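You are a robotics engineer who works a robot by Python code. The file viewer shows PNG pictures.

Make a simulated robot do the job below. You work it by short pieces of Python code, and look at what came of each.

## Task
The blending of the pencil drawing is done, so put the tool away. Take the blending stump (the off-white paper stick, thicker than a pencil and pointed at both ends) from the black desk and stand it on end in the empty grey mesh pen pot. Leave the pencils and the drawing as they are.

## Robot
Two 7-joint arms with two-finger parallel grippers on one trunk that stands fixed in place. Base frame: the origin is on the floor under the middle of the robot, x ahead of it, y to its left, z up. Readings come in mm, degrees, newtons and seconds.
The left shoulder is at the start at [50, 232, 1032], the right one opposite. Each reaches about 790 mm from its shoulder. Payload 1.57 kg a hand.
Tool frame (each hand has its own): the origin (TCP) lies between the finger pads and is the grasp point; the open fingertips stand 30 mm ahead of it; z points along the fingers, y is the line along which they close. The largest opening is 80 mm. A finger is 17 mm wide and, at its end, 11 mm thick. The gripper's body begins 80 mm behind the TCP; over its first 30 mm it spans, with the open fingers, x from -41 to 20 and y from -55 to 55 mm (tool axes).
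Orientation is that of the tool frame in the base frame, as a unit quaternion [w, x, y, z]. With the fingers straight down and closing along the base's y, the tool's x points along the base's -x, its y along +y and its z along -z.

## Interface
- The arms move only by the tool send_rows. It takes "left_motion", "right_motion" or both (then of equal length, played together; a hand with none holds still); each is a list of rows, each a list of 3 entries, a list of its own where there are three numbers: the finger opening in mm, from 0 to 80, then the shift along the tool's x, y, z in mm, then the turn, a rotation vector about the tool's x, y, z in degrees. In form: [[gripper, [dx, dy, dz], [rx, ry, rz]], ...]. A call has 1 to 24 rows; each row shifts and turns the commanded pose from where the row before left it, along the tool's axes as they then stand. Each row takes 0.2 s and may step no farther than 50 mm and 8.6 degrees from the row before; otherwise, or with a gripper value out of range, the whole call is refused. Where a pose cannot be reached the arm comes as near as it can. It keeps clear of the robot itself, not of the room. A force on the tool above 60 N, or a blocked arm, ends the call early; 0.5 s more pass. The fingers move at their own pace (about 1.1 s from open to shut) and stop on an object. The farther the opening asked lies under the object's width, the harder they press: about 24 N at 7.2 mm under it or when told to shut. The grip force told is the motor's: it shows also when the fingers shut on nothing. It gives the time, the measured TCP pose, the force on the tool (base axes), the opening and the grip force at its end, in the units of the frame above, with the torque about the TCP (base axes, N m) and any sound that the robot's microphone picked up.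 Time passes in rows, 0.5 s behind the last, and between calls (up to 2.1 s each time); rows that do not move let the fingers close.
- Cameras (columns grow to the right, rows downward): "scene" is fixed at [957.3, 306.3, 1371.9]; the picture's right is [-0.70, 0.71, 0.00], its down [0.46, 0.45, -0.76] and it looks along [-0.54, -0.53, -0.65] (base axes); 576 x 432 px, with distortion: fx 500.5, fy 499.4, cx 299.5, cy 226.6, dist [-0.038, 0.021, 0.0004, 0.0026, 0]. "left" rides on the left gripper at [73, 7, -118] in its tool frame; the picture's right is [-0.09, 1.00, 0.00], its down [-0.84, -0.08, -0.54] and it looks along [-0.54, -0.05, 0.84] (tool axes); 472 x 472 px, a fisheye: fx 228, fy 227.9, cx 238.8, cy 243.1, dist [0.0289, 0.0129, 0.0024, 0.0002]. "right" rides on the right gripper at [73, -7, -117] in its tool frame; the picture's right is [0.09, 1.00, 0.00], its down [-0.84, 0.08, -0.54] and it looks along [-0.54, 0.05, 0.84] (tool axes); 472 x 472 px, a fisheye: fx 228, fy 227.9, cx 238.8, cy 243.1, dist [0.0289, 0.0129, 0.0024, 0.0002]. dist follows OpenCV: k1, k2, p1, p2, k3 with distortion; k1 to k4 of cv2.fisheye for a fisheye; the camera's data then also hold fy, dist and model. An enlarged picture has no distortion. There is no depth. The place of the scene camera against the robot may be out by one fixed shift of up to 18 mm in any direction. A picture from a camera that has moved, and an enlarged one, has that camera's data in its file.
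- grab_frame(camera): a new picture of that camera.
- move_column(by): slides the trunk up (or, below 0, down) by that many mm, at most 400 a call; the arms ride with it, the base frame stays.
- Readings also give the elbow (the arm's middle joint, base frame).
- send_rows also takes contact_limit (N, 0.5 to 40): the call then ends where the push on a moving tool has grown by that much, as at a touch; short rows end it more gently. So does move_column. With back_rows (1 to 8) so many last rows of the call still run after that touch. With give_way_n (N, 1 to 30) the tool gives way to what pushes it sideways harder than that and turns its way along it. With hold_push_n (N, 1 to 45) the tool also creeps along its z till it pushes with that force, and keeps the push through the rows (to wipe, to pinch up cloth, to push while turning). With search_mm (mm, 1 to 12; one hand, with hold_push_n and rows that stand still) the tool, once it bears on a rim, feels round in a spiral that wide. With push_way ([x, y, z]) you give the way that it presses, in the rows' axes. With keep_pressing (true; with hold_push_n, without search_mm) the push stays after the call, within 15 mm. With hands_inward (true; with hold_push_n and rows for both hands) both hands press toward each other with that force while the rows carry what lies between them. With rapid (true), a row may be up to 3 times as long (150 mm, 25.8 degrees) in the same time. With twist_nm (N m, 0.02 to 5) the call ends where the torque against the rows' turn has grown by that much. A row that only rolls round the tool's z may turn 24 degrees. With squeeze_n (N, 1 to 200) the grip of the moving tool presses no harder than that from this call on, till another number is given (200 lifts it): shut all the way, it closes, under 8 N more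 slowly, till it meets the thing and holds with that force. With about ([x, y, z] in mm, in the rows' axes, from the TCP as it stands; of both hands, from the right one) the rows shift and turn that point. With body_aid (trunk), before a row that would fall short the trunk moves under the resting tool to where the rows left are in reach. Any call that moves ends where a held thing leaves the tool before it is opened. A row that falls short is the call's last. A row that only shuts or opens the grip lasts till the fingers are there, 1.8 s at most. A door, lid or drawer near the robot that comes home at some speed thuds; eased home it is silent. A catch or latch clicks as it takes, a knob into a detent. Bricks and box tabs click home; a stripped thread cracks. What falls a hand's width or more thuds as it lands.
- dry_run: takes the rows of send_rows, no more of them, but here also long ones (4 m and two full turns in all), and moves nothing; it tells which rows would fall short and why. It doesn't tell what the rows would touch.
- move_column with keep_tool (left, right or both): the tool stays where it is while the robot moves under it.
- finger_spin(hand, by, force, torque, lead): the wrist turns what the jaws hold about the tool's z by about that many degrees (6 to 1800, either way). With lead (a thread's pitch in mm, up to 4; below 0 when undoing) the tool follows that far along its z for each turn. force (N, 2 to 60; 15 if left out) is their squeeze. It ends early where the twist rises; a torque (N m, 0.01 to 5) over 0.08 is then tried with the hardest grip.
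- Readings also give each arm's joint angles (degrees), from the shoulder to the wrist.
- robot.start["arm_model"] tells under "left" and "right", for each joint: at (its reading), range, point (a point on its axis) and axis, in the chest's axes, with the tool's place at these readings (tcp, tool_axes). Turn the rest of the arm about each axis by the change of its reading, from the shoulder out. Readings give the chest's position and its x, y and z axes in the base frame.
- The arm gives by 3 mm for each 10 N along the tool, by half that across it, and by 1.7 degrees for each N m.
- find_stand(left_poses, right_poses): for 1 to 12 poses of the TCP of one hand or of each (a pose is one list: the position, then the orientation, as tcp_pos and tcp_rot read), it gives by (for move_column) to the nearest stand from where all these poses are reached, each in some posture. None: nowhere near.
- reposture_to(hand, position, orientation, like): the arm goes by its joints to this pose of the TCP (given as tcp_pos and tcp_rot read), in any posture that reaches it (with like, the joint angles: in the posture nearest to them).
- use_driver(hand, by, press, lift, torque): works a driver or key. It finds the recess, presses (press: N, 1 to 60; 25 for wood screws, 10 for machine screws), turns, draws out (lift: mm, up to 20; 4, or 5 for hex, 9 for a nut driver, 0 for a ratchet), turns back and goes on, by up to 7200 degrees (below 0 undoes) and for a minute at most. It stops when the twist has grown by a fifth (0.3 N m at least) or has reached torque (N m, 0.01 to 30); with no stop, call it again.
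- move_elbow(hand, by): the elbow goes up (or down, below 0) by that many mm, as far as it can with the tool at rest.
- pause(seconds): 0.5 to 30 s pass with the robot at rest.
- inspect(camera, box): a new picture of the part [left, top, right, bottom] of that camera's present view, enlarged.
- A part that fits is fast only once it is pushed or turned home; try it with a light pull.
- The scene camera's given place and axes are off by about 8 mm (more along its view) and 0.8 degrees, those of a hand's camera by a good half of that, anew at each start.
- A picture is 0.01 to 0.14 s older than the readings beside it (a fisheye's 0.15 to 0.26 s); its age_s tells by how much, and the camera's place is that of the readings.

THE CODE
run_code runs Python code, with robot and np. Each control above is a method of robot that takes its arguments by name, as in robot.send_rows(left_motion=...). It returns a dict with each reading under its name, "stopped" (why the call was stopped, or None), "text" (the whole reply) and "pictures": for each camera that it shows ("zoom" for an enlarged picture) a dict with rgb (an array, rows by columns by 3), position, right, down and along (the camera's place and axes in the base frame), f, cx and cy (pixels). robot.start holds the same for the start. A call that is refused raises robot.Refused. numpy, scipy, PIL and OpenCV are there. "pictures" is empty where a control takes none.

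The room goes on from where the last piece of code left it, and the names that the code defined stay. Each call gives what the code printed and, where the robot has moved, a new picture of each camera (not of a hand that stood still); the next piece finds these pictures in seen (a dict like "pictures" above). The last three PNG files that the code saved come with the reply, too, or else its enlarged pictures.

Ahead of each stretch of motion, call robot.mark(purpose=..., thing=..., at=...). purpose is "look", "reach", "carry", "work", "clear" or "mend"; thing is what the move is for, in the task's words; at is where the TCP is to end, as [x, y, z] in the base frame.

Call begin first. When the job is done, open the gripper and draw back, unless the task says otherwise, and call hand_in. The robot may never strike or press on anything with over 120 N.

Request:
begin()

```text
The code runs in /workdir/runs/start0.
t: 0.0
left_tcp_pos: [454.2, 106.4, 1068.1]
left_tcp_rot: [0.0, -0.001, 1.0, 0.0]
left_wrist_force: [0.5, 0.0, 0.1]
left_wrist_torque: [0.05, 0.0, -0.01]
left_width: 80.0
left_grip_force: 0.1
left_joint angles: [114.9, 20.3, -79.5, 72.8, -71.7, 114.4, -121.3]
left_elbow: [307.7, 313.9, 1152.4]
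right_tcp_pos: [439.9, -360.4, 1044.0]
right_tcp_rot: [-0.001, 0.001, 1.0, -0.001]
right_wrist_force: [-0.7, 0.4, 0.4]
right_wrist_torque: [-0.01, 0.01, 0.04]
right_width: 80.0
right_grip_force: 0.0
right_joint angles: [-26.9, 135.4, 34.6, 81.3, -50.7, 94.5, -162.9]
right_elbow: [161.9, -430.6, 1220.7]
trunk travel left (down, up): [-200.0, 243.0]
chest position: [-0.7, 0.6, 1031.5]
chest axes: [[1.0, -0.0002, 0.0], [0.0002, 1.0, 0.0], [0.0, 0.0, 1.0]]
at 0 s; pictures: scene, right, left
```

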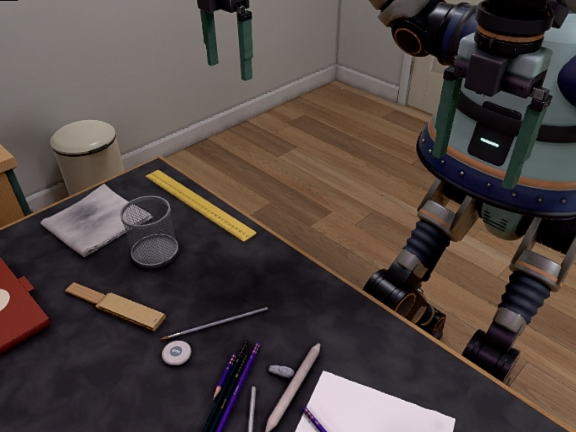

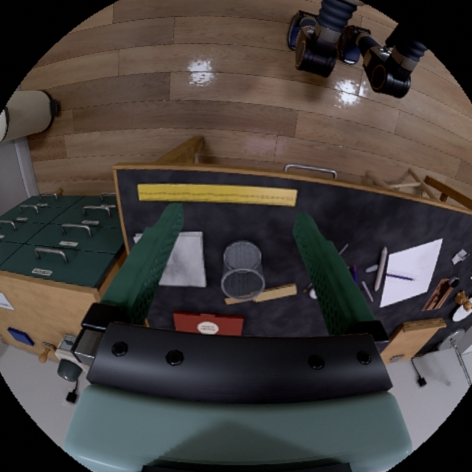

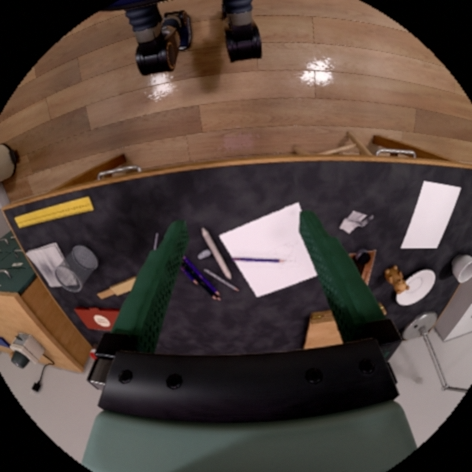

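```python
import json, os
from PIL import Image
print(os.getcwd(), os.listdir('.'))
for k,v in robot.start.items():
    if k=='pictures':
        for c,p in v.items():
            print(c,{kk:(vv if kk!='rgb' else vv.shape) for kk,vv in p.items()})
    elif k!='text': print(k,v)
z1=robot.inspect(camera='scene',box=[190,310,370,432])
z2=robot.inspect(camera='left',box=[170,205,270,305])
z3=robot.inspect(camera='right',box=[200,220,290,310])
for z in (z1,z2,z3):
    print(z['text'])
    for c,p in z['pictures'].items():
        print(c,{kk:(vv if kk!='rgb' else vv.shape) for kk,vv in p.items()})
```

```text
/workdir/runs/start0 ['now.json', '.link', '.new', '.mark', '.shown', 'printed.txt', 'pics']
stopped None
t 0.0
left_tcp_pos [454.2, 106.4, 1068.1]
left_tcp_rot [0.0, -0.001, 1.0, 0.0]
left_wrist_force [0.5, 0.0, 0.1]
left_wrist_torque [0.05, 0.0, -0.01]
left_width 80.0
left_grip_force 0.1
left_joint angles [114.9, 20.3, -79.5, 72.8, -71.7, 114.4, -121.3]
left_elbow [307.7, 313.9, 1152.4]
right_tcp_pos [439.9, -360.4, 1044.0]
right_tcp_rot [-0.001, 0.001, 1.0, -0.001]
right_wrist_force [-0.7, 0.4, 0.4]
right_wrist_torque [-0.01, 0.01, 0.04]
right_width 80.0
right_grip_force 0.0
right_joint angles [-26.9, 135.4, 34.6, 81.3, -50.7, 94.5, -162.9]
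right_elbow [161.9, -430.6, 1220.7]
trunk travel left (down, up) [-200.0, 243.0]
chest position [-0.7, 0.6, 1031.5]
chest axes [[1.0, -0.0002, 0.0], [0.0002, 1.0, 0.0], [0.0, 0.0, 1.0]]
scene {'position': array([ 957.3,  306.3, 1371.9]), 'right': array([-0.7   ,  0.7142,  0.    ]), 'down': array([ 0.4631,  0.4539, -0.7613]), 'along': array([-0.5437, -0.5329, -0.6484]), 'f': 500.5, 'cx': 299.5, 'cy': 226.6, 'fy': 499.4, 'dist': array([-0.038 ,  0.021 ,  0.0004,  0.0026,  0.    ]), 'model': 'radial', 'age_s': 0.041, 'rgb': (432, 576, 3)}
right {'position': array([ 365.2, -368.2, 1160.8]), 'right': array([-9.150e-02,  9.958e-01,  6.000e-04]), 'down': array([0.8369, 0.0766, 0.542 ]), 'along': array([ 0.5397,  0.0501, -0.8404]), 'f': 228.0, 'cx': 238.8, 'cy': 243.1, 'fy': 227.9, 'dist': array([0.0289, 0.0129, 0.0024, 0.0002]), 'model': 'fisheye', 'age_s': 0.227, 'rgb': (472, 472, 3)}
left {'position': array([ 382.3,  111.3, 1185.9]), 'right': array([ 9.270e-02,  9.957e-01, -3.000e-04]), 'down': array([ 0.836 , -0.0777,  0.5431]), 'along': array([ 0.5407, -0.0506, -0.8397]), 'f': 228.0, 'cx': 238.8, 'cy': 243.1, 'fy': 227.9, 'dist': array([0.0289, 0.0129, 0.0024, 0.0002]), 'model': 'fisheye', 'age_s': 0.249, 'rgb': (472, 472, 3)}
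arm_model {'left': {'at': [114.94, 20.32, -79.45, 72.83, -71.67, 114.38, -121.27], 'range': [[-66.0, 170.0], [-23.0, 147.0], [-147.0, 147.0], [2.0, 144.0], [-164.0, 164.0], [-115.0, 115.0], [-172.0, 172.0]], 'point': [[50.0, 167.7, 0.0], [50.0, 232.1, 0.0], [125.1, 262.8, 34.9], [305.1, 315.9, 122.6], [363.1, 257.0, 166.0], [454.8, 106.1, 246.0], [454.8, 106.1, 191.0]], 'axis': [[0.0, -1.0, 0.0], [-0.4216, 0.0, 0.9068], [-0.8504, -0.3472, -0.3954], [0.4721, -0.1716, -0.8647], [-0.473, 0.7784, -0.4128], [0.8546, 0.5193, -0.0001], [0.0001, 0.0001, 1.0]], 'slides': [False, False, False, False, False, False, False], 'tcp': [454.7, 106.1, 36.0], 'tool_axes': [[-1.0, -0.0002, 0.0001], [-0.0002, 1.0, -0.0001], [-0.0001, -0.0001, -1.0]]}, 'right': {'at': [-26.86, 135.42, 34.55, 81.32, -50.73, 94.54, -162.88], 'range': [[-66.0, 170.0], [-23.0, 147.0], [-147.0, 147.0], [2.0, 144.0], [-164.0, 164.0], [-115.0, 115.0], [-172.0, 172.0]], 'point': [[50.0, -167.7, 0.0], [50.0, -232.1, 0.0], [78.4, -294.1, 56.1], [163.1, -430.7, 186.8], [253.5, -419.1, 206.6], [438.2, -362.2, 222.0], [438.2, -362.2, 167.0]], 'axis': [[0.0, -1.0, 0.0], [-0.8921, 0.0, 0.4517], [0.3218, -0.7019, 0.6354], [-0.2448, 0.5866, 0.772], [0.9527, 0.2934, 0.0791], [-0.2944, 0.9557, 0.0003], [-0.0001, 0.0003, -1.0]], 'slides': [False, False, False, False, False, False, False], 'tcp': [438.2, -362.1, 12.0], 'tool_axes': [[-1.0, -0.0001, 0.0001], [-0.0001, 1.0, 0.0003], [-0.0001, 0.0003, -1.0]]}}
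3.18 times; it has an f, cx and cy of its own
zoom {'position': array([ 957.3,  306.3, 1371.9]), 'right': array([-0.7   ,  0.7142,  0.    ]), 'down': array([ 0.4631,  0.4539, -0.7613]), 'along': array([-0.5437, -0.5329, -0.6484]), 'f': 1589.1, 'cx': 351.5, 'cy': -244.8, 'age_s': 0.041, 'rgb': (435, 576, 3)}
4.50 times; it has an f, cx and cy of its own
zoom {'position': array([ 382.3,  111.3, 1185.9]), 'right': array([ 9.270e-02,  9.957e-01, -3.000e-04]), 'down': array([ 0.836 , -0.0777,  0.5431]), 'along': array([ 0.5407, -0.0506, -0.8397]), 'f': 1027.1, 'cx': 326.8, 'cy': 177.9, 'age_s': 0.249, 'rgb': (472, 472, 3)}
5.05 times; it has an f, cx and cy of its own
zoom {'position': array([ 365.2, -368.2, 1160.8]), 'right': array([-9.150e-02,  9.958e-01,  6.000e-04]), 'down': array([0.8369, 0.0766, 0.542 ]), 'along': array([ 0.5397,  0.0501, -0.8404]), 'f': 1150.4, 'cx': 202.4, 'cy': 119.1, 'age_s': 0.227, 'rgb': (472, 472, 3)}
at 0 s; pictures: 002_zoom.png, 003_zoom.png, 004_zoom.png
```

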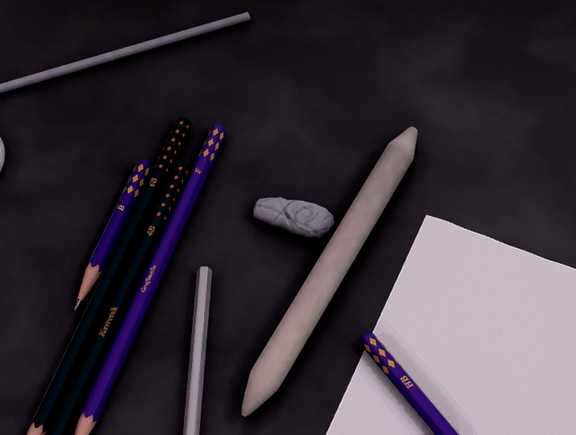

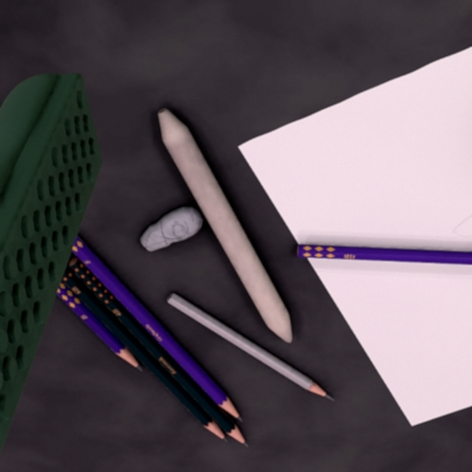

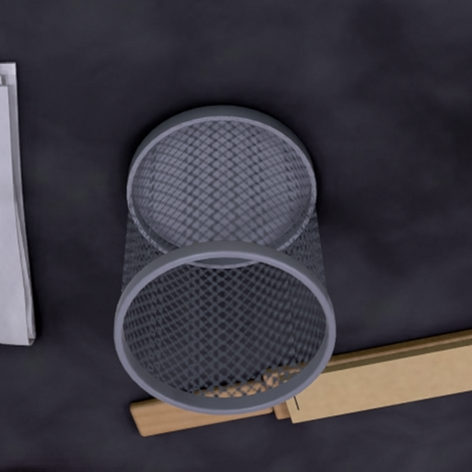

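```python
import cv2
Z={'scene_st':z1['pictures']['zoom'],'left_st':z2['pictures']['zoom'],'right_pot':z3['pictures']['zoom']}
z4=robot.inspect(camera='scene',box=[95,180,215,280]); Z['scene_pot']=z4['pictures']['zoom']
z5=robot.inspect(camera='left',box=[40,230,120,310]); Z['left_pot']=z5['pictures']['zoom']
z6=robot.inspect(camera='right',box=[335,230,425,320]); Z['right_st']=z6['pictures']['zoom']
for c,p in Z.items():
    print(c,{kk:(vv if kk!='rgb' else vv.shape) for kk,vv in p.items()})
```

```text
scene_st {'position': array([ 957.3,  306.3, 1371.9]), 'right': array([-0.7   ,  0.7142,  0.    ]), 'down': array([ 0.4631,  0.4539, -0.7613]), 'along': array([-0.5437, -0.5329, -0.6484]), 'f': 1589.1, 'cx': 351.5, 'cy': -244.8, 'age_s': 0.041, 'rgb': (435, 576, 3)}
left_st {'position': array([ 382.3,  111.3, 1185.9]), 'right': array([ 9.270e-02,  9.957e-01, -3.000e-04]), 'down': array([ 0.836 , -0.0777,  0.5431]), 'along': array([ 0.5407, -0.0506, -0.8397]), 'f': 1027.1, 'cx': 326.8, 'cy': 177.9, 'age_s': 0.249, 'rgb': (472, 472, 3)}
right_pot {'position': array([ 365.2, -368.2, 1160.8]), 'right': array([-9.150e-02,  9.958e-01,  6.000e-04]), 'down': array([0.8369, 0.0766, 0.542 ]), 'along': array([ 0.5397,  0.0501, -0.8404]), 'f': 1150.4, 'cx': 202.4, 'cy': 119.1, 'age_s': 0.227, 'rgb': (472, 472, 3)}
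scene_pot {'position': array([ 957.3,  306.3, 1371.9]), 'right': array([-0.7   ,  0.7142,  0.    ]), 'down': array([ 0.4631,  0.4539, -0.7613]), 'along': array([-0.5437, -0.5329, -0.6484]), 'f': 2155.7, 'cx': 915.0, 'cy': 202.9, 'age_s': 0.041, 'rgb': (435, 576, 3)}
left_pot {'position': array([ 382.3,  111.3, 1185.9]), 'right': array([ 9.270e-02,  9.957e-01, -3.000e-04]), 'down': array([ 0.836 , -0.0777,  0.5431]), 'along': array([ 0.5407, -0.0506, -0.8397]), 'f': 780.8, 'cx': 915.6, 'cy': 110.9, 'age_s': 0.249, 'rgb': (472, 472, 3)}
right_st {'position': array([ 365.2, -368.2, 1160.8]), 'right': array([-9.150e-02,  9.958e-01,  6.000e-04]), 'down': array([0.8369, 0.0766, 0.542 ]), 'along': array([ 0.5397,  0.0501, -0.8404]), 'f': 756.8, 'cx': -338.1, 'cy': 95.9, 'age_s': 0.227, 'rgb': (472, 472, 3)}
at 0 s; pictures: 005_zoom.png, 006_zoom.png, 007_zoom.png
```

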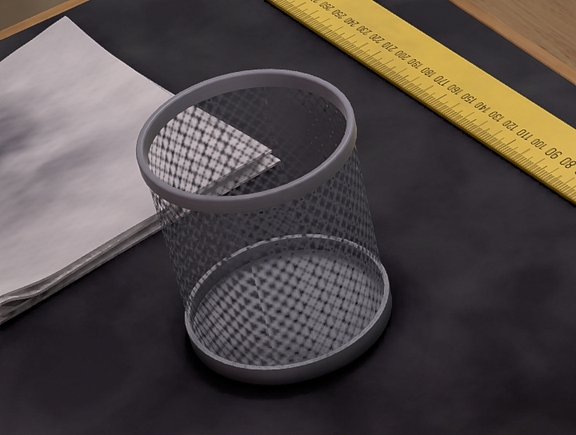

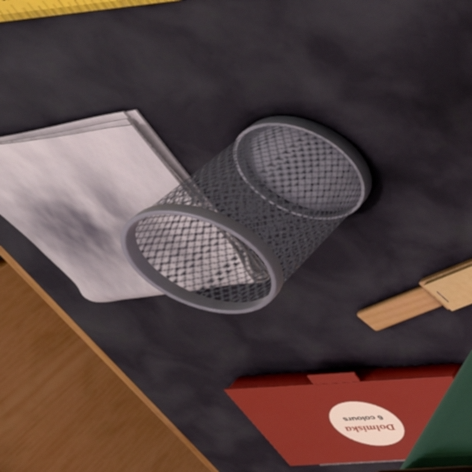

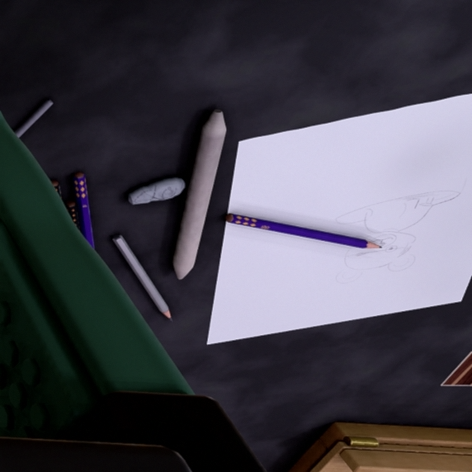

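```python
from scipy.optimize import least_squares
from scipy.spatial.transform import Rotation as Rot, Slerp
np.set_printoptions(precision=2,suppress=True,linewidth=160)
def ray(p,u,v):
    d=np.array(p['along'])+np.array(p['right'])*(u-p['cx'])/p['f']+np.array(p['down'])*(v-p['cy'])/p['f']
    return np.array(p['position'],float),d/np.linalg.norm(d)
def tri(*obs):
    A=np.zeros((3,3));b=np.zeros(3);rs=[]
    for p,u,v in obs:
        o,d=ray(p,u,v);M=np.eye(3)-np.outer(d,d);A+=M;b+=M@o;rs.append((o,M))
    X=np.linalg.solve(A,b)
    return X,np.array([np.linalg.norm(M@(X-o)) for o,M in rs])
def onz(p,u,v,z):
    o,d=ray(p,u,v);return o+d*(z-o[2])/d[2]
def proj(p,X):
    r=np.array(X)-p['position'];zc=r@p['along']
    return np.stack([p['cx']+p['f']*(r@p['right'])/zc,p['cy']+p['f']*(r@p['down'])/zc],-1)
S,L,R=Z['scene_st'],Z['left_st'],Z['right_st']
pts={'A':[(414,129),(163,110),(219,110)],'B':[(245,414),(289,341),(180,278)],'paper':[(427,215),(238,146),(239,141)],'pencil_end':[(366,338),(298,251),(227,217)],'grey_end':[(205,268),(170,297),(116,237)],'eraser':[(293,216),(172,228),(157,191)]}
for k,v in pts.items():
    print(k,'all',*tri((S,*v[0]),(L,*v[1]),(R,*v[2])),'LR',*tri((L,*v[1]),(R,*v[2])),'SL',*tri((S,*v[0]),(L,*v[1])))
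print('paper2',*tri((L,412,426),(R,207,344)))
print('greytip',*tri((L,333,399),(R,172,319)))
SP,LP,RP=Z['scene_pot'],Z['left_pot'],Z['right_pot']
print('rim',*tri((SP,247,138),(LP,204,259),(RP,225,327)),*tri((LP,204,259),(RP,225,327)))
print('base',*tri((SP,288,303),(LP,300,170),(RP,222,192)),*tri((LP,300,170),(RP,222,192)))
```

```text
A all [609.6   12.09 756.33] [4.12 3.24 6.8 ] LR [606.11  12.62 759.99] [4.53 4.53] SL [613.38  10.66 756.33] [0.43 0.43]
B all [759.12  57.12 757.  ] [3.91 4.08 7.29] LR [752.45  55.96 762.59] [4.71 4.71] SL [763.07  55.32 757.36] [0.68 0.68]
paper all [636.42  44.32 749.67] [3.69 3.58 6.7 ] LR [632.54  44.12 753.89] [4.59 4.59] SL [640.17  43.03 749.97] [0.06 0.06]
pencil_end all [700.42  67.4  752.92] [3.32 4.13 6.84] LR [696.04  66.81 757.04] [4.98 4.98] SL [704.16  66.32 754.28] [0.32 0.32]
grey_end all [725.74  -4.75 753.27] [3.89 3.27 6.67] LR [720.81  -4.54 757.31] [4.33 4.33] SL [729.29  -6.46 753.64] [0.01 0.01]
eraser all [680.46   4.33 753.88] [4.49 3.01 7.  ] LR [675.47   4.61 758.42] [4.24 4.24] SL [684.28   2.3  753.37] [0.25 0.25]
paper2 [829.29 119.45 756.78] [5.11 5.11]
greytip [801.43  75.57 758.5 ] [5.2 5.2]
rim [ 666.4  -336.7   844.01] [5.47 2.2  6.92] [ 660.67 -332.85  847.32] [3.3 3.3]
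base [ 666.8  -336.72  757.38] [5.4  2.61 6.62] [ 660.31 -332.69  762.97] [2.69 2.69]
at 0 s; pictures: none, as the robot has not moved
```

```python
AM=robot.start['arm_model']['right']
chest0=np.array(robot.start['chest position'])
def fk(q,chest=chest0,full=False):
    Rm=np.eye(3);t=np.zeros(3);P=[]
    for i in range(7):
        ax=np.array(AM['axis'][i]);ax=ax/np.linalg.norm(ax);pt=np.array(AM['point'][i])
        P.append(Rm@pt+t+chest)
        Ri=Rot.from_rotvec(ax*np.radians(q[i]-AM['at'][i])).as_matrix()
        t=Rm@(pt-Ri@pt)+t;Rm=Rm@Ri
    T=Rm@np.array(AM['tcp'])+t+chest; O=Rm@np.array(AM['tool_axes']).T
    return (T,O,P) if full else (T,O)
rng=np.array(AM['range'])
def ik(p,O,q0,w=0.02):
    def f(q):
        T,Oq=fk(q)
        return np.r_[T-p,3*np.degrees(Rot.from_matrix(Oq@O.T).as_rotvec()),w*(q-q0)]
    r=least_squares(f,np.clip(q0,rng[:,0]+2.1,rng[:,1]-2.1),bounds=(rng[:,0]+2,rng[:,1]-2))
    return r.x,np.linalg.norm(r.fun[:6])
def q2R(q): return Rot.from_quat([q[1],q[2],q[3],q[0]]).as_matrix()
def R2q(M):
    x,y,z,w=Rot.from_matrix(M).as_quat();return [float(w),float(x),float(y),float(z)]
Rz=lambda d:Rot.from_euler('z',d,degrees=True).as_matrix()
Ry=lambda d:Rot.from_euler('y',d,degrees=True).as_matrix()
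R0=np.diag([-1.,1,-1])
def ori(az,t): return Rz(az)@Ry(-t)@R0
print(ori(0,35))
q0=np.array(robot.start['right_joint angles'])
def follow(p0,O0,p1,O1,q,n=12,show=True):
    sl=Slerp([0,1],Rot.from_matrix([O0,O1]))
    for i in range(1,n+1):
        s=i/n;q,e=ik(p0+(p1-p0)*s,sl(s).as_matrix(),q)
        if show and (i%3==0 or e>1): print('  ',i,q.round(0),round(e,1),fk(q,full=True)[2][3].round(0))
    return q
p0=np.array(robot.start['right_tcp_pos']);O0=q2R(robot.start['right_tcp_rot'])
for t in (35,45):
    print('t',t)
    Og=ori(16.7,t);pg=np.array([622,16,782.])
    qg=follow(p0,O0,pg,Og,q0)
    for yaw in (100,130,160,-130,-160):
        Op=ori(16.7+yaw,t-75);pp=np.array([663,-335,890.])+Op[:,2]*0
        print(' yaw',yaw,'rot',np.degrees(Rot.from_matrix(Op@Og.T).magnitude()).round(0),'z',Op[:,2])
        follow(pg+[0,0,100],Og,pp+[0,0,100],Op,qg)
# pot circles
def circ(c,r,n=360):
    a=np.linspace(0,2*np.pi,n);return np.c_[c[0]+r*np.cos(a),c[1]+r*np.sin(a),np.full(n,c[2])]
for nm,p,pp_ in (('R',RP,[(114,327),(336,327),(225,412),(225,243)]),('S',SP,[(137,152),(357,122),(250,69),(235,202)])):
    print(nm,[onz(p,u,v,845).round(1) for u,v in pp_])
```

```text
.] 162.0 [ 210. -398. 1215.]
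 yaw 160 rot 164.0 z [ 0.64 -0.04 -0.77]
   1 [ -64.  145.   60.  100. -102.   32. -137.] 103.3 [ 279. -386. 1133.]
   2 [ -64.  145.   61.   97.  -99.   36. -155.] 87.4 [ 279. -386. 1133.]
   3 [ -64.  145.   62.   95.  -99.   40. -170.] 73.0 [ 279. -386. 1133.]
   4 [ -64.  145.   61.   98. -111.   43. -170.] 66.4 [ 279. -386. 1133.]
   5 [ -64.  145.   59.   99. -123.   45. -170.] 73.0 [ 280. -386. 1132.]
   6 [ -56.  145.   45.  102. -133.   35. -170.] 85.8 [ 264. -389. 1159.]
   7 [ -49.  145.   31.  101. -148.   20. -170.] 93.8 [ 247. -392. 1181.]
   8 [ -44.  145.   22.   96. -162.    5. -170.] 94.6 [ 235. -394. 1194.]
   9 [ -41.  145.   17.   93. -162.   -2. -170.] 102.6 [ 224. -396. 1204.]
   10 [ -39.  145.   14.   89. -162.   -9. -170.] 123.8 [ 218. -397. 1209.]
   11 [ -38.  145.   11.   83. -162.  -18. -170.] 153.1 [ 216. -397. 1210.]
   12 [ -40.  145.    9.   72. -162.  -31. -170.] 186.2 [ 222. -398. 1204.]
 yaw -130 rot 141.0 z [ 0.25  0.59 -0.77]
   1 [ -64.  145.   60.   99.  -99.   32. -115.] 103.4 [ 279. -386. 1133.]
   2 [ -64.  145.   61.   95.  -91.   35. -112.] 87.2 [ 279. -386. 1133.]
   3 [ -64.  145.   61.   91.  -83.   39. -109.] 72.7 [ 279. -386. 1133.]
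   4 [ -64.  145.   62.   86.  -75.   43. -107.] 60.0 [ 279. -386. 1133.]
   5 [ -64.  145.   62.   80.  -67.   47. -104.] 49.3 [ 279. -386. 1133.]
   6 [ -64.  145.   61.   74.  -60.   51. -102.] 40.8 [ 279. -386. 1133.]
   7 [-64. 145.  60.  67. -52.  56. -99.] 34.5 [ 279. -386. 1133.]
   8 [-64. 145.  59.  60. -45.  60. -96.] 30.5 [ 280. -386. 1132.]
   9 [-64. 145.  56.  53. -38.  64. -93.] 28.7 [ 280. -387. 1131.]
   10 [-64. 145.  53.  47. -30.  67. -88.] 28.7 [ 280. -387. 1130.]
   11 [-64. 145.  49.  41. -23.  70. -83.] 30.4 [ 280. -388. 1129.]
   12 [-64. 145.  43.  35. -14.  72. -78.] 33.4 [ 280. -389. 1128.]
 yaw -160 rot 164.0 z [ 0.52  0.38 -0.77]
   1 [ -64.  145.   60.  100. -101.   31. -111.] 101.5 [ 279. -386. 1133.]
   2 [ -64.  145.   60.   96.  -95.   34. -104.] 83.1 [ 279. -386. 1133.]
   3 [-64. 145.  61.  93. -89.  36. -97.] 65.8 [ 279. -386. 1133.]
   4 [-64. 145.  61.  88. -83.  39. -91.] 49.9 [ 279. -386. 1133.]
   5 [-64. 145.  62.  83. -77.  42. -85.] 35.6 [ 279. -386. 1133.]
   6 [-64. 145.  62.  78. -70.  46. -80.] 23.1 [ 279. -386. 1133.]
   7 [-64. 145.  61.  71. -63.  49. -75.] 12.7 [ 279. -386. 1133.]
   8 [-64. 145.  60.  65. -57.  53. -70.] 4.6 [ 279. -386. 1133.]
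   9 [-64. 144.  59.  59. -51.  56. -64.] 0.0 [ 278. -389. 1132.]
   12 [-64. 141.  56.  45. -39.  61. -42.] 0.0 [ 270. -402. 1127.]
t 45
   3 [ -34.  141.   38.   93.  -55.   71. -151.] 0.0 [ 196. -408. 1217.]
   6 [ -53.  145.   54.   97.  -77.   58. -133.] 0.0 [ 257. -387. 1172.]
   7 [ -64.  145.   64.   98.  -91.   58. -126.] 3.1 [ 279. -386. 1134.]
   8 [ -64.  145.   59.  101.  -98.   47. -120.] 25.0 [ 279. -386. 1132.]
   9 [ -64.  145.   54.  104. -107.   36. -114.] 51.4 [ 280. -387. 1131.]
   10 [ -64.  145.   51.  105. -116.   28. -107.] 82.0 [ 280. -388. 1130.]
   11 [ -64.  145.   48.  106. -126.   23. -100.] 115.8 [ 280. -388. 1129.]
   12 [ -64.  145.   47.  107. -135.   19.  -93.] 152.0 [ 280. -388. 1129.]
 yaw 100 rot 119.0 z [ 0.22 -0.45 -0.87]
   1 [ -64.  145.   59.  101. -111.   29. -126.] 94.9 [ 280. -386. 1132.]
   2 [ -64.  145.   60.   97. -101.   33. -144.] 80.2 [ 279. -386. 1133.]
   3 [ -64.  145.   61.   93.  -92.   38. -162.] 69.4 [ 279. -386. 1133.]
   4 [ -64.  145.   63.   91.  -92.   44. -170.] 63.3 [ 279. -386. 1134.]
   5 [ -64.  145.   64.   92.  -99.   50. -170.] 68.1 [ 279. -386. 1134.]
   6 [ -64.  145.   64.   93. -106.   55. -170.] 83.0 [ 279. -386. 1134.]
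   7 [ -61.  145.   59.   96. -111.   55. -170.] 103.4 [ 274. -386. 1143.]
   8 [ -54.  145.   47.   99. -117.   48. -170.] 123.9 [ 259. -388. 1167.]
   9 [ -47.  145.   34.  102. -127.   38. -170.] 142.0 [ 242. -391. 1188.]
   10 [ -41.  145.   20.  101. -142.   24. -170.] 155.9 [ 225. -395. 1203.]
   11 [ -38.  145.   10.   93. -161.    3. -170.] 163.2 [ 215. -398. 1210.]
   12 [ -37.  145.    6.   88. -162.   -3. -170.] 167.8 [ 211. -399. 1213.]
 yaw 130 rot 141.0 z [ 0.42 -0.27 -0.87]
   1 [ -64.  145.   58.  101. -112.   28. -127.] 93.5 [ 280. -386. 1132.]
   2 [ -64.  145.   59.   98. -103.   31. -147.] 76.7 [ 279. -386. 1132.]
   3 [ -64.  145.   61.   94.  -95.   36. -167.] 63.4 [ 279. -386. 1133.]
   4 [ -64.  145.   61.   94. -101.   41. -170.] 57.5 [ 279. -386. 1133.]
   5 [ -64.  145.   61.   96. -111.   45. -170.] 67.0 [ 279. -386. 1133.]
   6 [ -60.  145.   53.   98. -118.   42. -170.] 86.0 [ 271. -387. 1148.]
   7 [ -52.  145.   39.  101. -128.   31. -170.] 104.1 [ 254. -390. 1174.]
   8 [ -45.  145.   26.  100. -142.   17. -170.] 117.5 [ 237. -393. 1192.]
   9 [ -42.  145.   16.   92. -162.   -5. -166.] 123.9 [ 227. -396. 1200.]
   10 [ -40.  145.   13.   89. -162.   -9. -170.] 128.2 [ 221. -397. 1206.]
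   11 [ -39.  145.    9.   84. -162.  -15. -170.] 140.2 [ 217. -398. 1209.]
   12 [ -39.  145.    7.   77. -162.  -24. -170.] 158.8 [ 218. -399. 1207.]
 yaw 160 rot 164.0 z [ 0.5  -0.03 -0.87]
   1 [ -64.  145.   58.  102. -115.   27. -127.] 91.7 [ 280. -386. 1132.]
   2 [ -64.  145.   59.   98. -107.   29. -149.] 72.2 [ 280. -386. 1132.]
   3 [ -64.  145.   59.   95.  -99.   32. -170.] 55.5 [ 279. -386. 1132.]
   4 [ -64.  145.   59.   96. -111.   35. -170.] 50.2 [ 280. -386. 1132.]
   5 [ -62.  145.   54.   98. -122.   34. -170.] 63.3 [ 276. -387. 1138.]
   6 [ -54.  145.   39.   99. -133.   21. -170.] 78.9 [ 259. -390. 1166.]
   7 [ -48.  145.   28.   96. -148.    6. -170.] 88.5 [ 245. -393. 1183.]
   8 [ -45.  145.   21.   89. -162.   -9. -170.] 90.5 [ 237. -394. 1191.]
   9 [ -43.  145.   17.   86. -162.  -17. -170.] 99.8 [ 229. -396. 1198.]
   10 [ -42.  145.   13.   80. -162.  -25. -170.] 122.0 [ 226. -397. 1201.]
   11 [ -42.  145.   11.   72. -162.  -35. -170.] 151.5 [ 228. -397. 1198.]
   12 [ -46.  145.   10.   60. -162.  -48. -170.] 184.3 [ 238. -398. 1187.]
 yaw -130 rot 141.0 z [ 0.2   0.46 -0.87]
   1 [ -64.  145.   59.  102. -114.   30. -103.] 96.3 [ 280. -386. 1132.]
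   2 [ -64.  145.   60.   99. -106.   33.  -99.] 80.7 [ 279. -386. 1133.]
   3 [-64. 145.  61.  95. -98.  37. -96.] 66.7 [ 279. -386. 1133.]
   4 [-64. 145.  62.  90. -90.  42. -94.] 54.6 [ 279. -386. 1133.]
   5 [-64. 145.  63.  85. -82.  46. -92.] 44.6 [ 279. -386. 1134.]
   6 [-64. 145.  63.  79. -75.  51. -90.] 36.9 [ 279. -386. 1134.]
   7 [-64. 145.  63.  72. -67.  56. -88.] 31.6 [ 279. -386. 1134.]
   8 [-64. 145.  63.  65. -60.  60. -86.] 28.8 [ 279. -386. 1134.]
   9 [-64. 145.  61.  58. -53.  64. -83.] 28.3 [ 279. -386. 1133.]
   10 [-64. 145.  59.  51. -47.  68. -79.] 30.0 [ 279. -386. 1132.]
   11 [-64. 145.  56.  44. -40.  71. -75.] 33.7 [ 280. -387. 1132.]
   12 [-64. 145.  52.  37. -32.  74. -71.] 39.1 [ 280. -387. 1130.]
 yaw -160 rot 164.0 z [ 0.4   0.3  -0.87]
   1 [ -64.  145.   58.  102. -117.   29.  -98.] 95.6 [ 280. -386. 1132.]
   2 [ -64.  145.   59.  100. -112.   33.  -90.] 79.0 [ 279. -386. 1132.]
   3 [ -64.  145.   60.   97. -106.   37.  -83.] 63.8 [ 279. -386. 1133.]
   4 [ -64.  145.   62.   93. -100.   40.  -76.] 50.0 [ 279. -386. 1133.]
   5 [-64. 145.  63.  88. -94.  44. -71.] 37.8 [ 279. -386. 1133.]
   6 [-64. 145.  63.  83. -87.  48. -65.] 27.4 [ 279. -386. 1134.]
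   7 [-64. 145.  64.  77. -80.  52. -61.] 19.0 [ 279. -386. 1134.]
   8 [-64. 145.  64.  70. -73.  56. -57.] 12.8 [ 279. -386. 1134.]
   9 [-64. 145.  63.  63. -67.  60. -52.] 8.9 [ 279. -386. 1134.]
   10 [-64. 145.  62.  56. -60.  63. -48.] 7.3 [ 279. -386. 1133.]
   11 [-64. 145.  60.  48. -53.  66. -43.] 8.0 [ 279. -386. 1133.]
   12 [-64. 145.  58.  41. -46.  68. -37.] 10.7 [ 280. -387. 1132.]
R [array([ 662.1, -373.5,  845. ]), array([ 654.6, -291.8,  845. ]), array([ 702.8, -328.1,  845. ]), array([ 618.8, -336.7,  845. ])]
S [array([ 704.9, -363.5,  845. ]), array([ 634.4, -318.3,  845. ]), array([ 644.8, -378.6,  845. ]), array([ 694.6, -310.3,  845. ])]
at 0 s; pictures: none, as the robot has not moved
```

```python
def rows_from(poses,grips,p,O):
    rows=[]
    for (p1,O1),g in zip(poses,grips):
        d=O.T@(np.array(p1)-p);r=np.degrees(Rot.from_matrix(O.T@O1).as_rotvec())
        rows.append([float(g),[float(x) for x in d],[float(x) for x in r]]);p,O=np.array(p1,float),O1
    return rows
def lin(p0,O0,p1,O1,n):
    sl=Slerp([0,1],Rot.from_matrix([O0,O1]))
    return [(np.array(p0)+(np.array(p1)-p0)*i/n,sl(i/n).as_matrix()) for i in range(1,n+1)]
for t in (25,35,45):
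    Og=ori(16.7,t);pg=np.array([642,22,757.])-28*Og[:,2]
    ps=lin(p0,O0,pg-80*Og[:,2],Og,12)+lin(pg-80*Og[:,2],Og,pg,Og,2)
    r=robot.dry_run(right_motion=rows_from(ps,[40]*14,p0,O0));print(t,r['text'])
    print(robot.find_stand(right_poses=[[list(pg),R2q(Og)]])['text'])
rs=np.random.default_rng(0)
def allik(p,O,n=40,dz=0):
    out=[]
    for i in range(n):
        q,e=ik(np.array(p)-[0,0,dz],O,rs.uniform(rng[:,0],rng[:,1]),w=0.001)
        if e<0.5: out.append(np.r_[q,fk(q,full=True)[2][3]+[0,0,dz]])
    out=np.array(out)
    return out[np.argsort(out[:,-1])] if len(out) else out
Og=ori(16.7,35);pg=np.array([642,22,757.])-28*Og[:,2]
print(allik(pg,Og,30).round(0))
```

```text
25 right hand would fall short: row 7, 8, 9, 10, 11, 12, 13, 14 (row 7: joint 1, 2 at its end (1 is at the shoulder); short by 7.0 mm and 0.0 degrees; another posture of the arm reaches the last pose; with body_aid the robot looks for a place from which the rows are in reach)
Traceback (most recent call last):
  File "code5", line 15, in <module>
    print(robot.find_stand(right_poses=[[list(pg),R2q(Og)]])['text'])
          ~~~~~~~~~~~~~~~~^^^^^^^^^^^^^^^^^^^^^^^^^^^^^^^^^^
Refused: a pose must be a list of 7 entries
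at 0 s; pictures: scene
```

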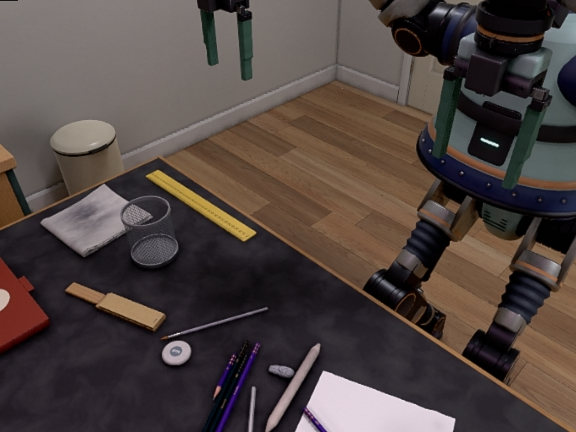

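```python
rs=np.random.default_rng(0)
def allik(p,O,n=40,dz=0):
    out=[]
    for i in range(n):
        q,e=ik(np.array(p)-[0,0,dz],O,rs.uniform(rng[:,0],rng[:,1]),w=0.001)
        if e<0.5: out.append(np.r_[q,fk(q,full=True)[2][3]+[0,0,dz]])
    out=np.array(out)
    return out[np.argsort(out[:,-1])] if len(out) else out
Og=ori(16.7,35);pg=np.array([642,22,757.])-28*Og[:,2]
print(robot.find_stand(right_poses=[[float(x) for x in pg]+R2q(Og)])['text'])
print(allik(pg,Og,40).round(0))
for yaw in (110,-150):
    Op=ori(16.7+yaw,35-75)
    print(yaw);print(allik(np.array([663,-335,890.])+30*np.array([Op[0,2],Op[1,2],0]),Op,30).round(0))
print('start');print(allik(p0,O0,30).round(0))
```

```text
by: -100.0
[[  47.  -19.  -16.   63.   -6.  -78.    7.  265. -128.  859.]
 [  48.  -17.  -19.   63.   -3.  -79.    9.  269. -137.  859.]
 [  47.  -21.  -13.   63.   -8.  -78.    5.  262. -122.  859.]
 [  56.   -4.  -44.   63. -160.   76. -154.  301. -197.  881.]
 [  58.   -2.  -48.   63.   23.  -75.   28.  305. -204.  887.]
 [  64.    2.  -60.   63.   33.  -72.   35.  318. -223.  910.]
 [  64.    2.  -60.   63.   34.  -71.   35.  319. -224.  911.]
 [  67.    4.  -67.   63.   39.  -69.   38.  325. -232.  925.]
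 [  70.    5.  -72.   63.   43.  -67.   41.  329. -237.  937.]
 [  74.    6.  -79.   63. -132.   64. -136.  334. -241.  954.]
 [  81.    6.  -91.   63.   57.  -58.   49.  341. -244.  985.]
 [  89.    5. -106.   63. -111.   51. -126.  344. -238. 1023.]
 [  90.    5. -108.   63.   70.  -50.   54.  344. -237. 1027.]
 [  92.    4. -111.   63. -108.   48. -125.  344. -234. 1035.]
 [  94.    3. -115.   63. -104.   46. -124.  344. -230. 1045.]
 [ 102.   -2. -131.   63.  -91.   36. -122.  340. -207. 1079.]
 [ 108.   -8. -145.   63.  106.  -27.   56.  330. -177. 1104.]]
110
[[  69.    7.  -12.   48.  162.   92.   50.  330. -261.  944.]
 [  71.   13.  -27.   48.   -3.  -93. -123.  329. -286.  954.]
 [  73.  -13.   35.   48.  117.   78.   34.  331. -176.  962.]
 [  77.   20.  -50.   48. -162.   92.   66.  327. -317.  980.]
 [  83.  -21.   66.   48.   90.   66.   31.  330. -144. 1003.]
 [  83.  -21.   68.   48.   88.   65.   32.  330. -143. 1006.]
 [  83.  -21.   68.   48.   88.   65.   32.  330. -143. 1006.]
 [  86.   24.  -74.   48. -141.   87.   74.  326. -334. 1016.]
 [  89.   25.  -84.   48. -133.   85.   77.  325. -337. 1031.]
 [  96.   25.  -99.   48.   59.  -80.  -99.  324. -336. 1056.]
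 [ 100.   24. -110.   48. -112.   77.   82.  324. -332. 1072.]
 [ 101.  -21.  113.   48.   46.   50.   39.  327. -143. 1077.]
 [ 101.  -21.  113.   48.   46.   50.   39.  327. -143. 1077.]
 [ 101.  -21.  113.   48.   46.   50.   39.  327. -143. 1077.]
 [ 105.   21. -125.   48. -100.   71.   84.  323. -322. 1095.]
 [ 108.   19. -133.   48.   87.  -68.  -95.  323. -314. 1106.]
 [ 109.   18. -138.   48.  -89.   66.   85.  323. -308. 1112.]
 [ 111.   15. -145.   48.  -82.   63.   84.  323. -298. 1121.]]
-150
[[  75.   19.    3.   33. -142.   90.  -59.  322. -330.  978.]
 [  75.   17.   10.   33.   31.  -91.  119.  325. -322.  978.]
 [  75.   16.   13.   33.   27.  -91.  118.  326. -318.  978.]
 [  76.   14.   23.   33. -162.   93.  -65.  330. -308.  981.]
 [  79.   31.  -40.   33.   79.  -79.  127.  307. -370.  997.]
 [  84.   34.  -62.   33.  -82.   73.  -53.  303. -382. 1014.]
 [  84.   34.  -63.   33.  -81.   73.  -53.  303. -382. 1016.]
 [  85.   34.  -66.   33.  -79.   73.  -53.  302. -383. 1018.]
 [  88.   35.  -75.   33.  -71.   70.  -53.  301. -386. 1026.]
 [  89.   35.  -79.   33.  -68.   69.  -54.  301. -386. 1030.]
 [  89.   36.  -80.   33.  -67.   69.  -54.  300. -387. 1031.]
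 [  90.   36.  -83.   33.  -64.   68.  -54.  300. -387. 1034.]
 [  91.    3.   85.   33.  133.   88.  -83.  342. -267. 1036.]
 [  91.   36.  -87.   33.  -61.   68.  -55.  300. -387. 1038.]
 [  93.   36.  -94.   33.  -55.   66.  -56.  300. -387. 1044.]
 [  94.   36.  -97.   33.  128.  -65.  124.  300. -387. 1047.]
 [  96.    3.  103.   33.  -65.  -83.   94.  341. -269. 1058.]
 [  97.    4.  107.   33.  111.   82.  -86.  340. -270. 1062.]
 [  99.    4.  114.   33.  -75.  -80.   93.  339. -272. 1069.]
 [ 101.   34. -122.   33.  -29.   61.  -62.  301. -380. 1070.]
 [ 103.   33. -128.   33.  -22.   61.  -63.  302. -377. 1076.]
 [ 106.   10.  144.   33. -106.  -71.   93.  331. -294. 1095.]]
start
[[ 126.   55. -100.   81.  -72.  113. -153.  200. -462. 1138.]
 [ 126.   55. -100.   81.  -72.  113. -153.  200. -462. 1138.]
 [ 126.   55. -100.   81.  -72.  113. -153.  200. -462. 1138.]
 [ 126.   55. -100.   81.  -72.  113. -153.  200. -462. 1138.]
 [ 126.   55. -100.   81.  108. -113.   27.  200. -462. 1138.]
 [ 126.   55. -100.   81.  108. -113.   27.  200. -462. 1138.]
 [ 130.   55. -106.   81.  110. -111.   26.  195. -461. 1147.]
 [ 130.   55. -106.   81.  110. -111.   26.  195. -460. 1148.]
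 [ -49.  126.   72.   81.  -69.  110. -154.  193. -460. 1150.]
 [ -47.  126.   69.   81.  112. -109.   26.  191. -459. 1156.]
 [ -34.  131.   48.   81.  -58.  100. -159.  175. -445. 1192.]
 [ -27.  136.   34.   81.  130.  -94.   17.  165. -427. 1220.]
 [ 134.  -21.  112.   81.   49.   94.  127.  257. -143. 1222.]
 [ 134.  -21.  112.   81.   49.   94.  127.  257. -143. 1222.]
 [ -22.  145.   19.   81.  141.  -87.   10.  157. -395. 1252.]
 [ 152.   -7.  145.   81.   21.   80.  147.  200. -209. 1285.]
 [ 152.   -7.  145.   81.   21.   80.  147.  200. -209. 1285.]
 [ 152.   -7.  145.   81.   21.   80.  147.  200. -209. 1285.]]
at 0 s; pictures: scene
```

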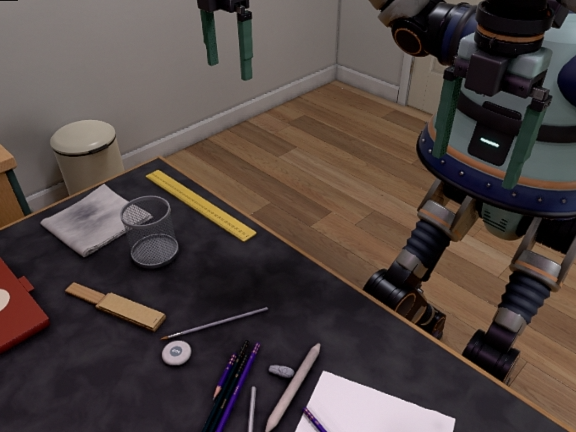

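```python
def P7(p,O): return [float(x) for x in p]+R2q(O)
for t in (30,35,40,45):
    Og=ori(16.7,t);pg=np.array([642,22,757.])-28*Og[:,2]
    print(t,'grasp',robot.find_stand(right_poses=[P7(pg,Og)])['text'],'| pre',robot.find_stand(right_poses=[P7(pg+[-10,-5,70],Og)])['text'])
    ps=lin(p0,O0,pg-80*Og[:,2],Og,12)+lin(pg-80*Og[:,2],Og,pg,Og,2)
    print('   ',robot.dry_run(right_motion=rows_from(ps,[40]*14,p0,O0))['text'])
    for yaw in (-130,-150,-170):
        Op=ori(16.7+yaw,t-75);h=np.array([Op[0,2],Op[1,2],0]);h/=np.linalg.norm(h)
        print('   ',yaw,[robot.find_stand(right_poses=[P7(np.array([663,-335,z])+25*h-28*Op[:,2],Op)])['text'] for z in (875,990)])
Og=ori(16.7,40);pg=np.array([642,22,757.])-28*Og[:,2]
ppre=pg+[-20,-6,70]
qp,e=ik(ppre,Og,np.array([90,10,-105,70,-105,50,-125.]));print(qp,e)
for s in np.linspace(0,1,11):
    T,O,P=fk(q0+(qp-q0)*s,full=True);print(round(s,1),T.round(0),O[:,2],'elbow',P[3].round(0),'wrist',P[5].round(0))
```

```text
30 grasp by: 0.0 | pre by: 0.0
    right hand would fall short: row 8, 9, 10, 11, 12, 13, 14 (row 8: joint 1, 2 at its end (1 is at the shoulder); short by 24.0 mm and 2.0 degrees; another posture of the arm reaches the last pose; with body_aid the robot looks for a place from which the rows are in reach)
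    -130 ['by: None', 'by: None']
    -150 ['by: None', 'by: None']
    -170 ['by: 0.0', 'by: 100.0']
35 grasp by: -100.0 | pre by: 0.0
    right hand would fall short: row 8, 9, 10, 11, 12, 13, 14 (row 8: joint 1, 2 at its end (1 is at the shoulder); short by 6.0 mm and 0.0 degrees; another posture of the arm reaches the last pose; with body_aid the robot looks for a place from which the rows are in reach)
    -130 ['by: None', 'by: None']
    -150 ['by: None', 'by: None']
    -170 ['by: 0.0', 'by: 100.0']
40 grasp by: -100.0 | pre by: 0.0
    right hand would fall short: row 9, 10, 11, 12, 13, 14 (row 9: joint 1, 2 at its end (1 is at the shoulder); short by 26.0 mm and 2.0 degrees; another posture of the arm reaches the last pose; with body_aid the robot looks for a place from which the rows are in reach)
    -130 ['by: None', 'by: None']
    -150 ['by: None', 'by: None']
    -170 ['by: 0.0', 'by: 100.0']
45 grasp by: -100.0 | pre by: 0.0
    right hand would fall short: row 9, 10, 11, 12, 13, 14 (row 9: joint 1, 2 at its end (1 is at the shoulder); short by 13.0 mm and 1.0 degrees; another posture of the arm reaches the last pose; with body_aid the robot looks for a place from which the rows are in reach)
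    -130 ['by: None', 'by: None']
    -150 ['by: None', 'by: None']
    -170 ['by: 0.0', 'by: 200.0']
[  98.01   11.75 -105.97   78.96 -115.47   54.38 -116.31] 0.006065376528758142
0.0 [ 438. -361. 1043.] [ 0.  0. -1.] elbow [ 162. -430. 1218.] wrist [ 438. -362. 1253.]
0.1 [ 416. -467. 1028.] [ 0.12  0.04 -0.99] elbow [ 109. -475. 1188.] wrist [ 390. -475. 1236.]
0.2 [ 393. -537.  975.] [ 0.2   0.09 -0.98] elbow [  73. -506. 1137.] wrist [ 351. -556. 1180.]
0.3 [ 388. -558.  898.] [ 0.24  0.17 -0.96] elbow [  62. -523. 1074.] wrist [ 337. -594. 1099.]
0.4 [ 410. -530.  820.] [ 0.25  0.26 -0.93] elbow [  78. -525. 1013.] wrist [ 357. -585. 1016.]
0.5 [ 455. -461.  762.] [ 0.25  0.33 -0.91] elbow [ 118. -511.  964.] wrist [ 402. -531.  953.]
0.6 [ 507. -364.  736.] [ 0.24  0.37 -0.9 ] elbow [ 173. -482.  937.] wrist [ 456. -441.  924.]
0.7 [ 552. -255.  741.] [ 0.26  0.36 -0.9 ] elbow [ 234. -441.  937.] wrist [ 498. -331.  929.]
0.8 [ 583. -150.  768.] [ 0.33  0.31 -0.89] elbow [ 288. -391.  963.] wrist [ 514. -216.  955.]
0.9 [598. -60. 806.] [ 0.45  0.25 -0.86] elbow [ 325. -334. 1009.] wrist [ 504. -111.  986.]
1.0 [605.  11. 848.] [ 0.62  0.18 -0.77] elbow [ 339. -273. 1067.] wrist [ 475.  -28. 1009.]
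at 0 s; pictures: scene
```

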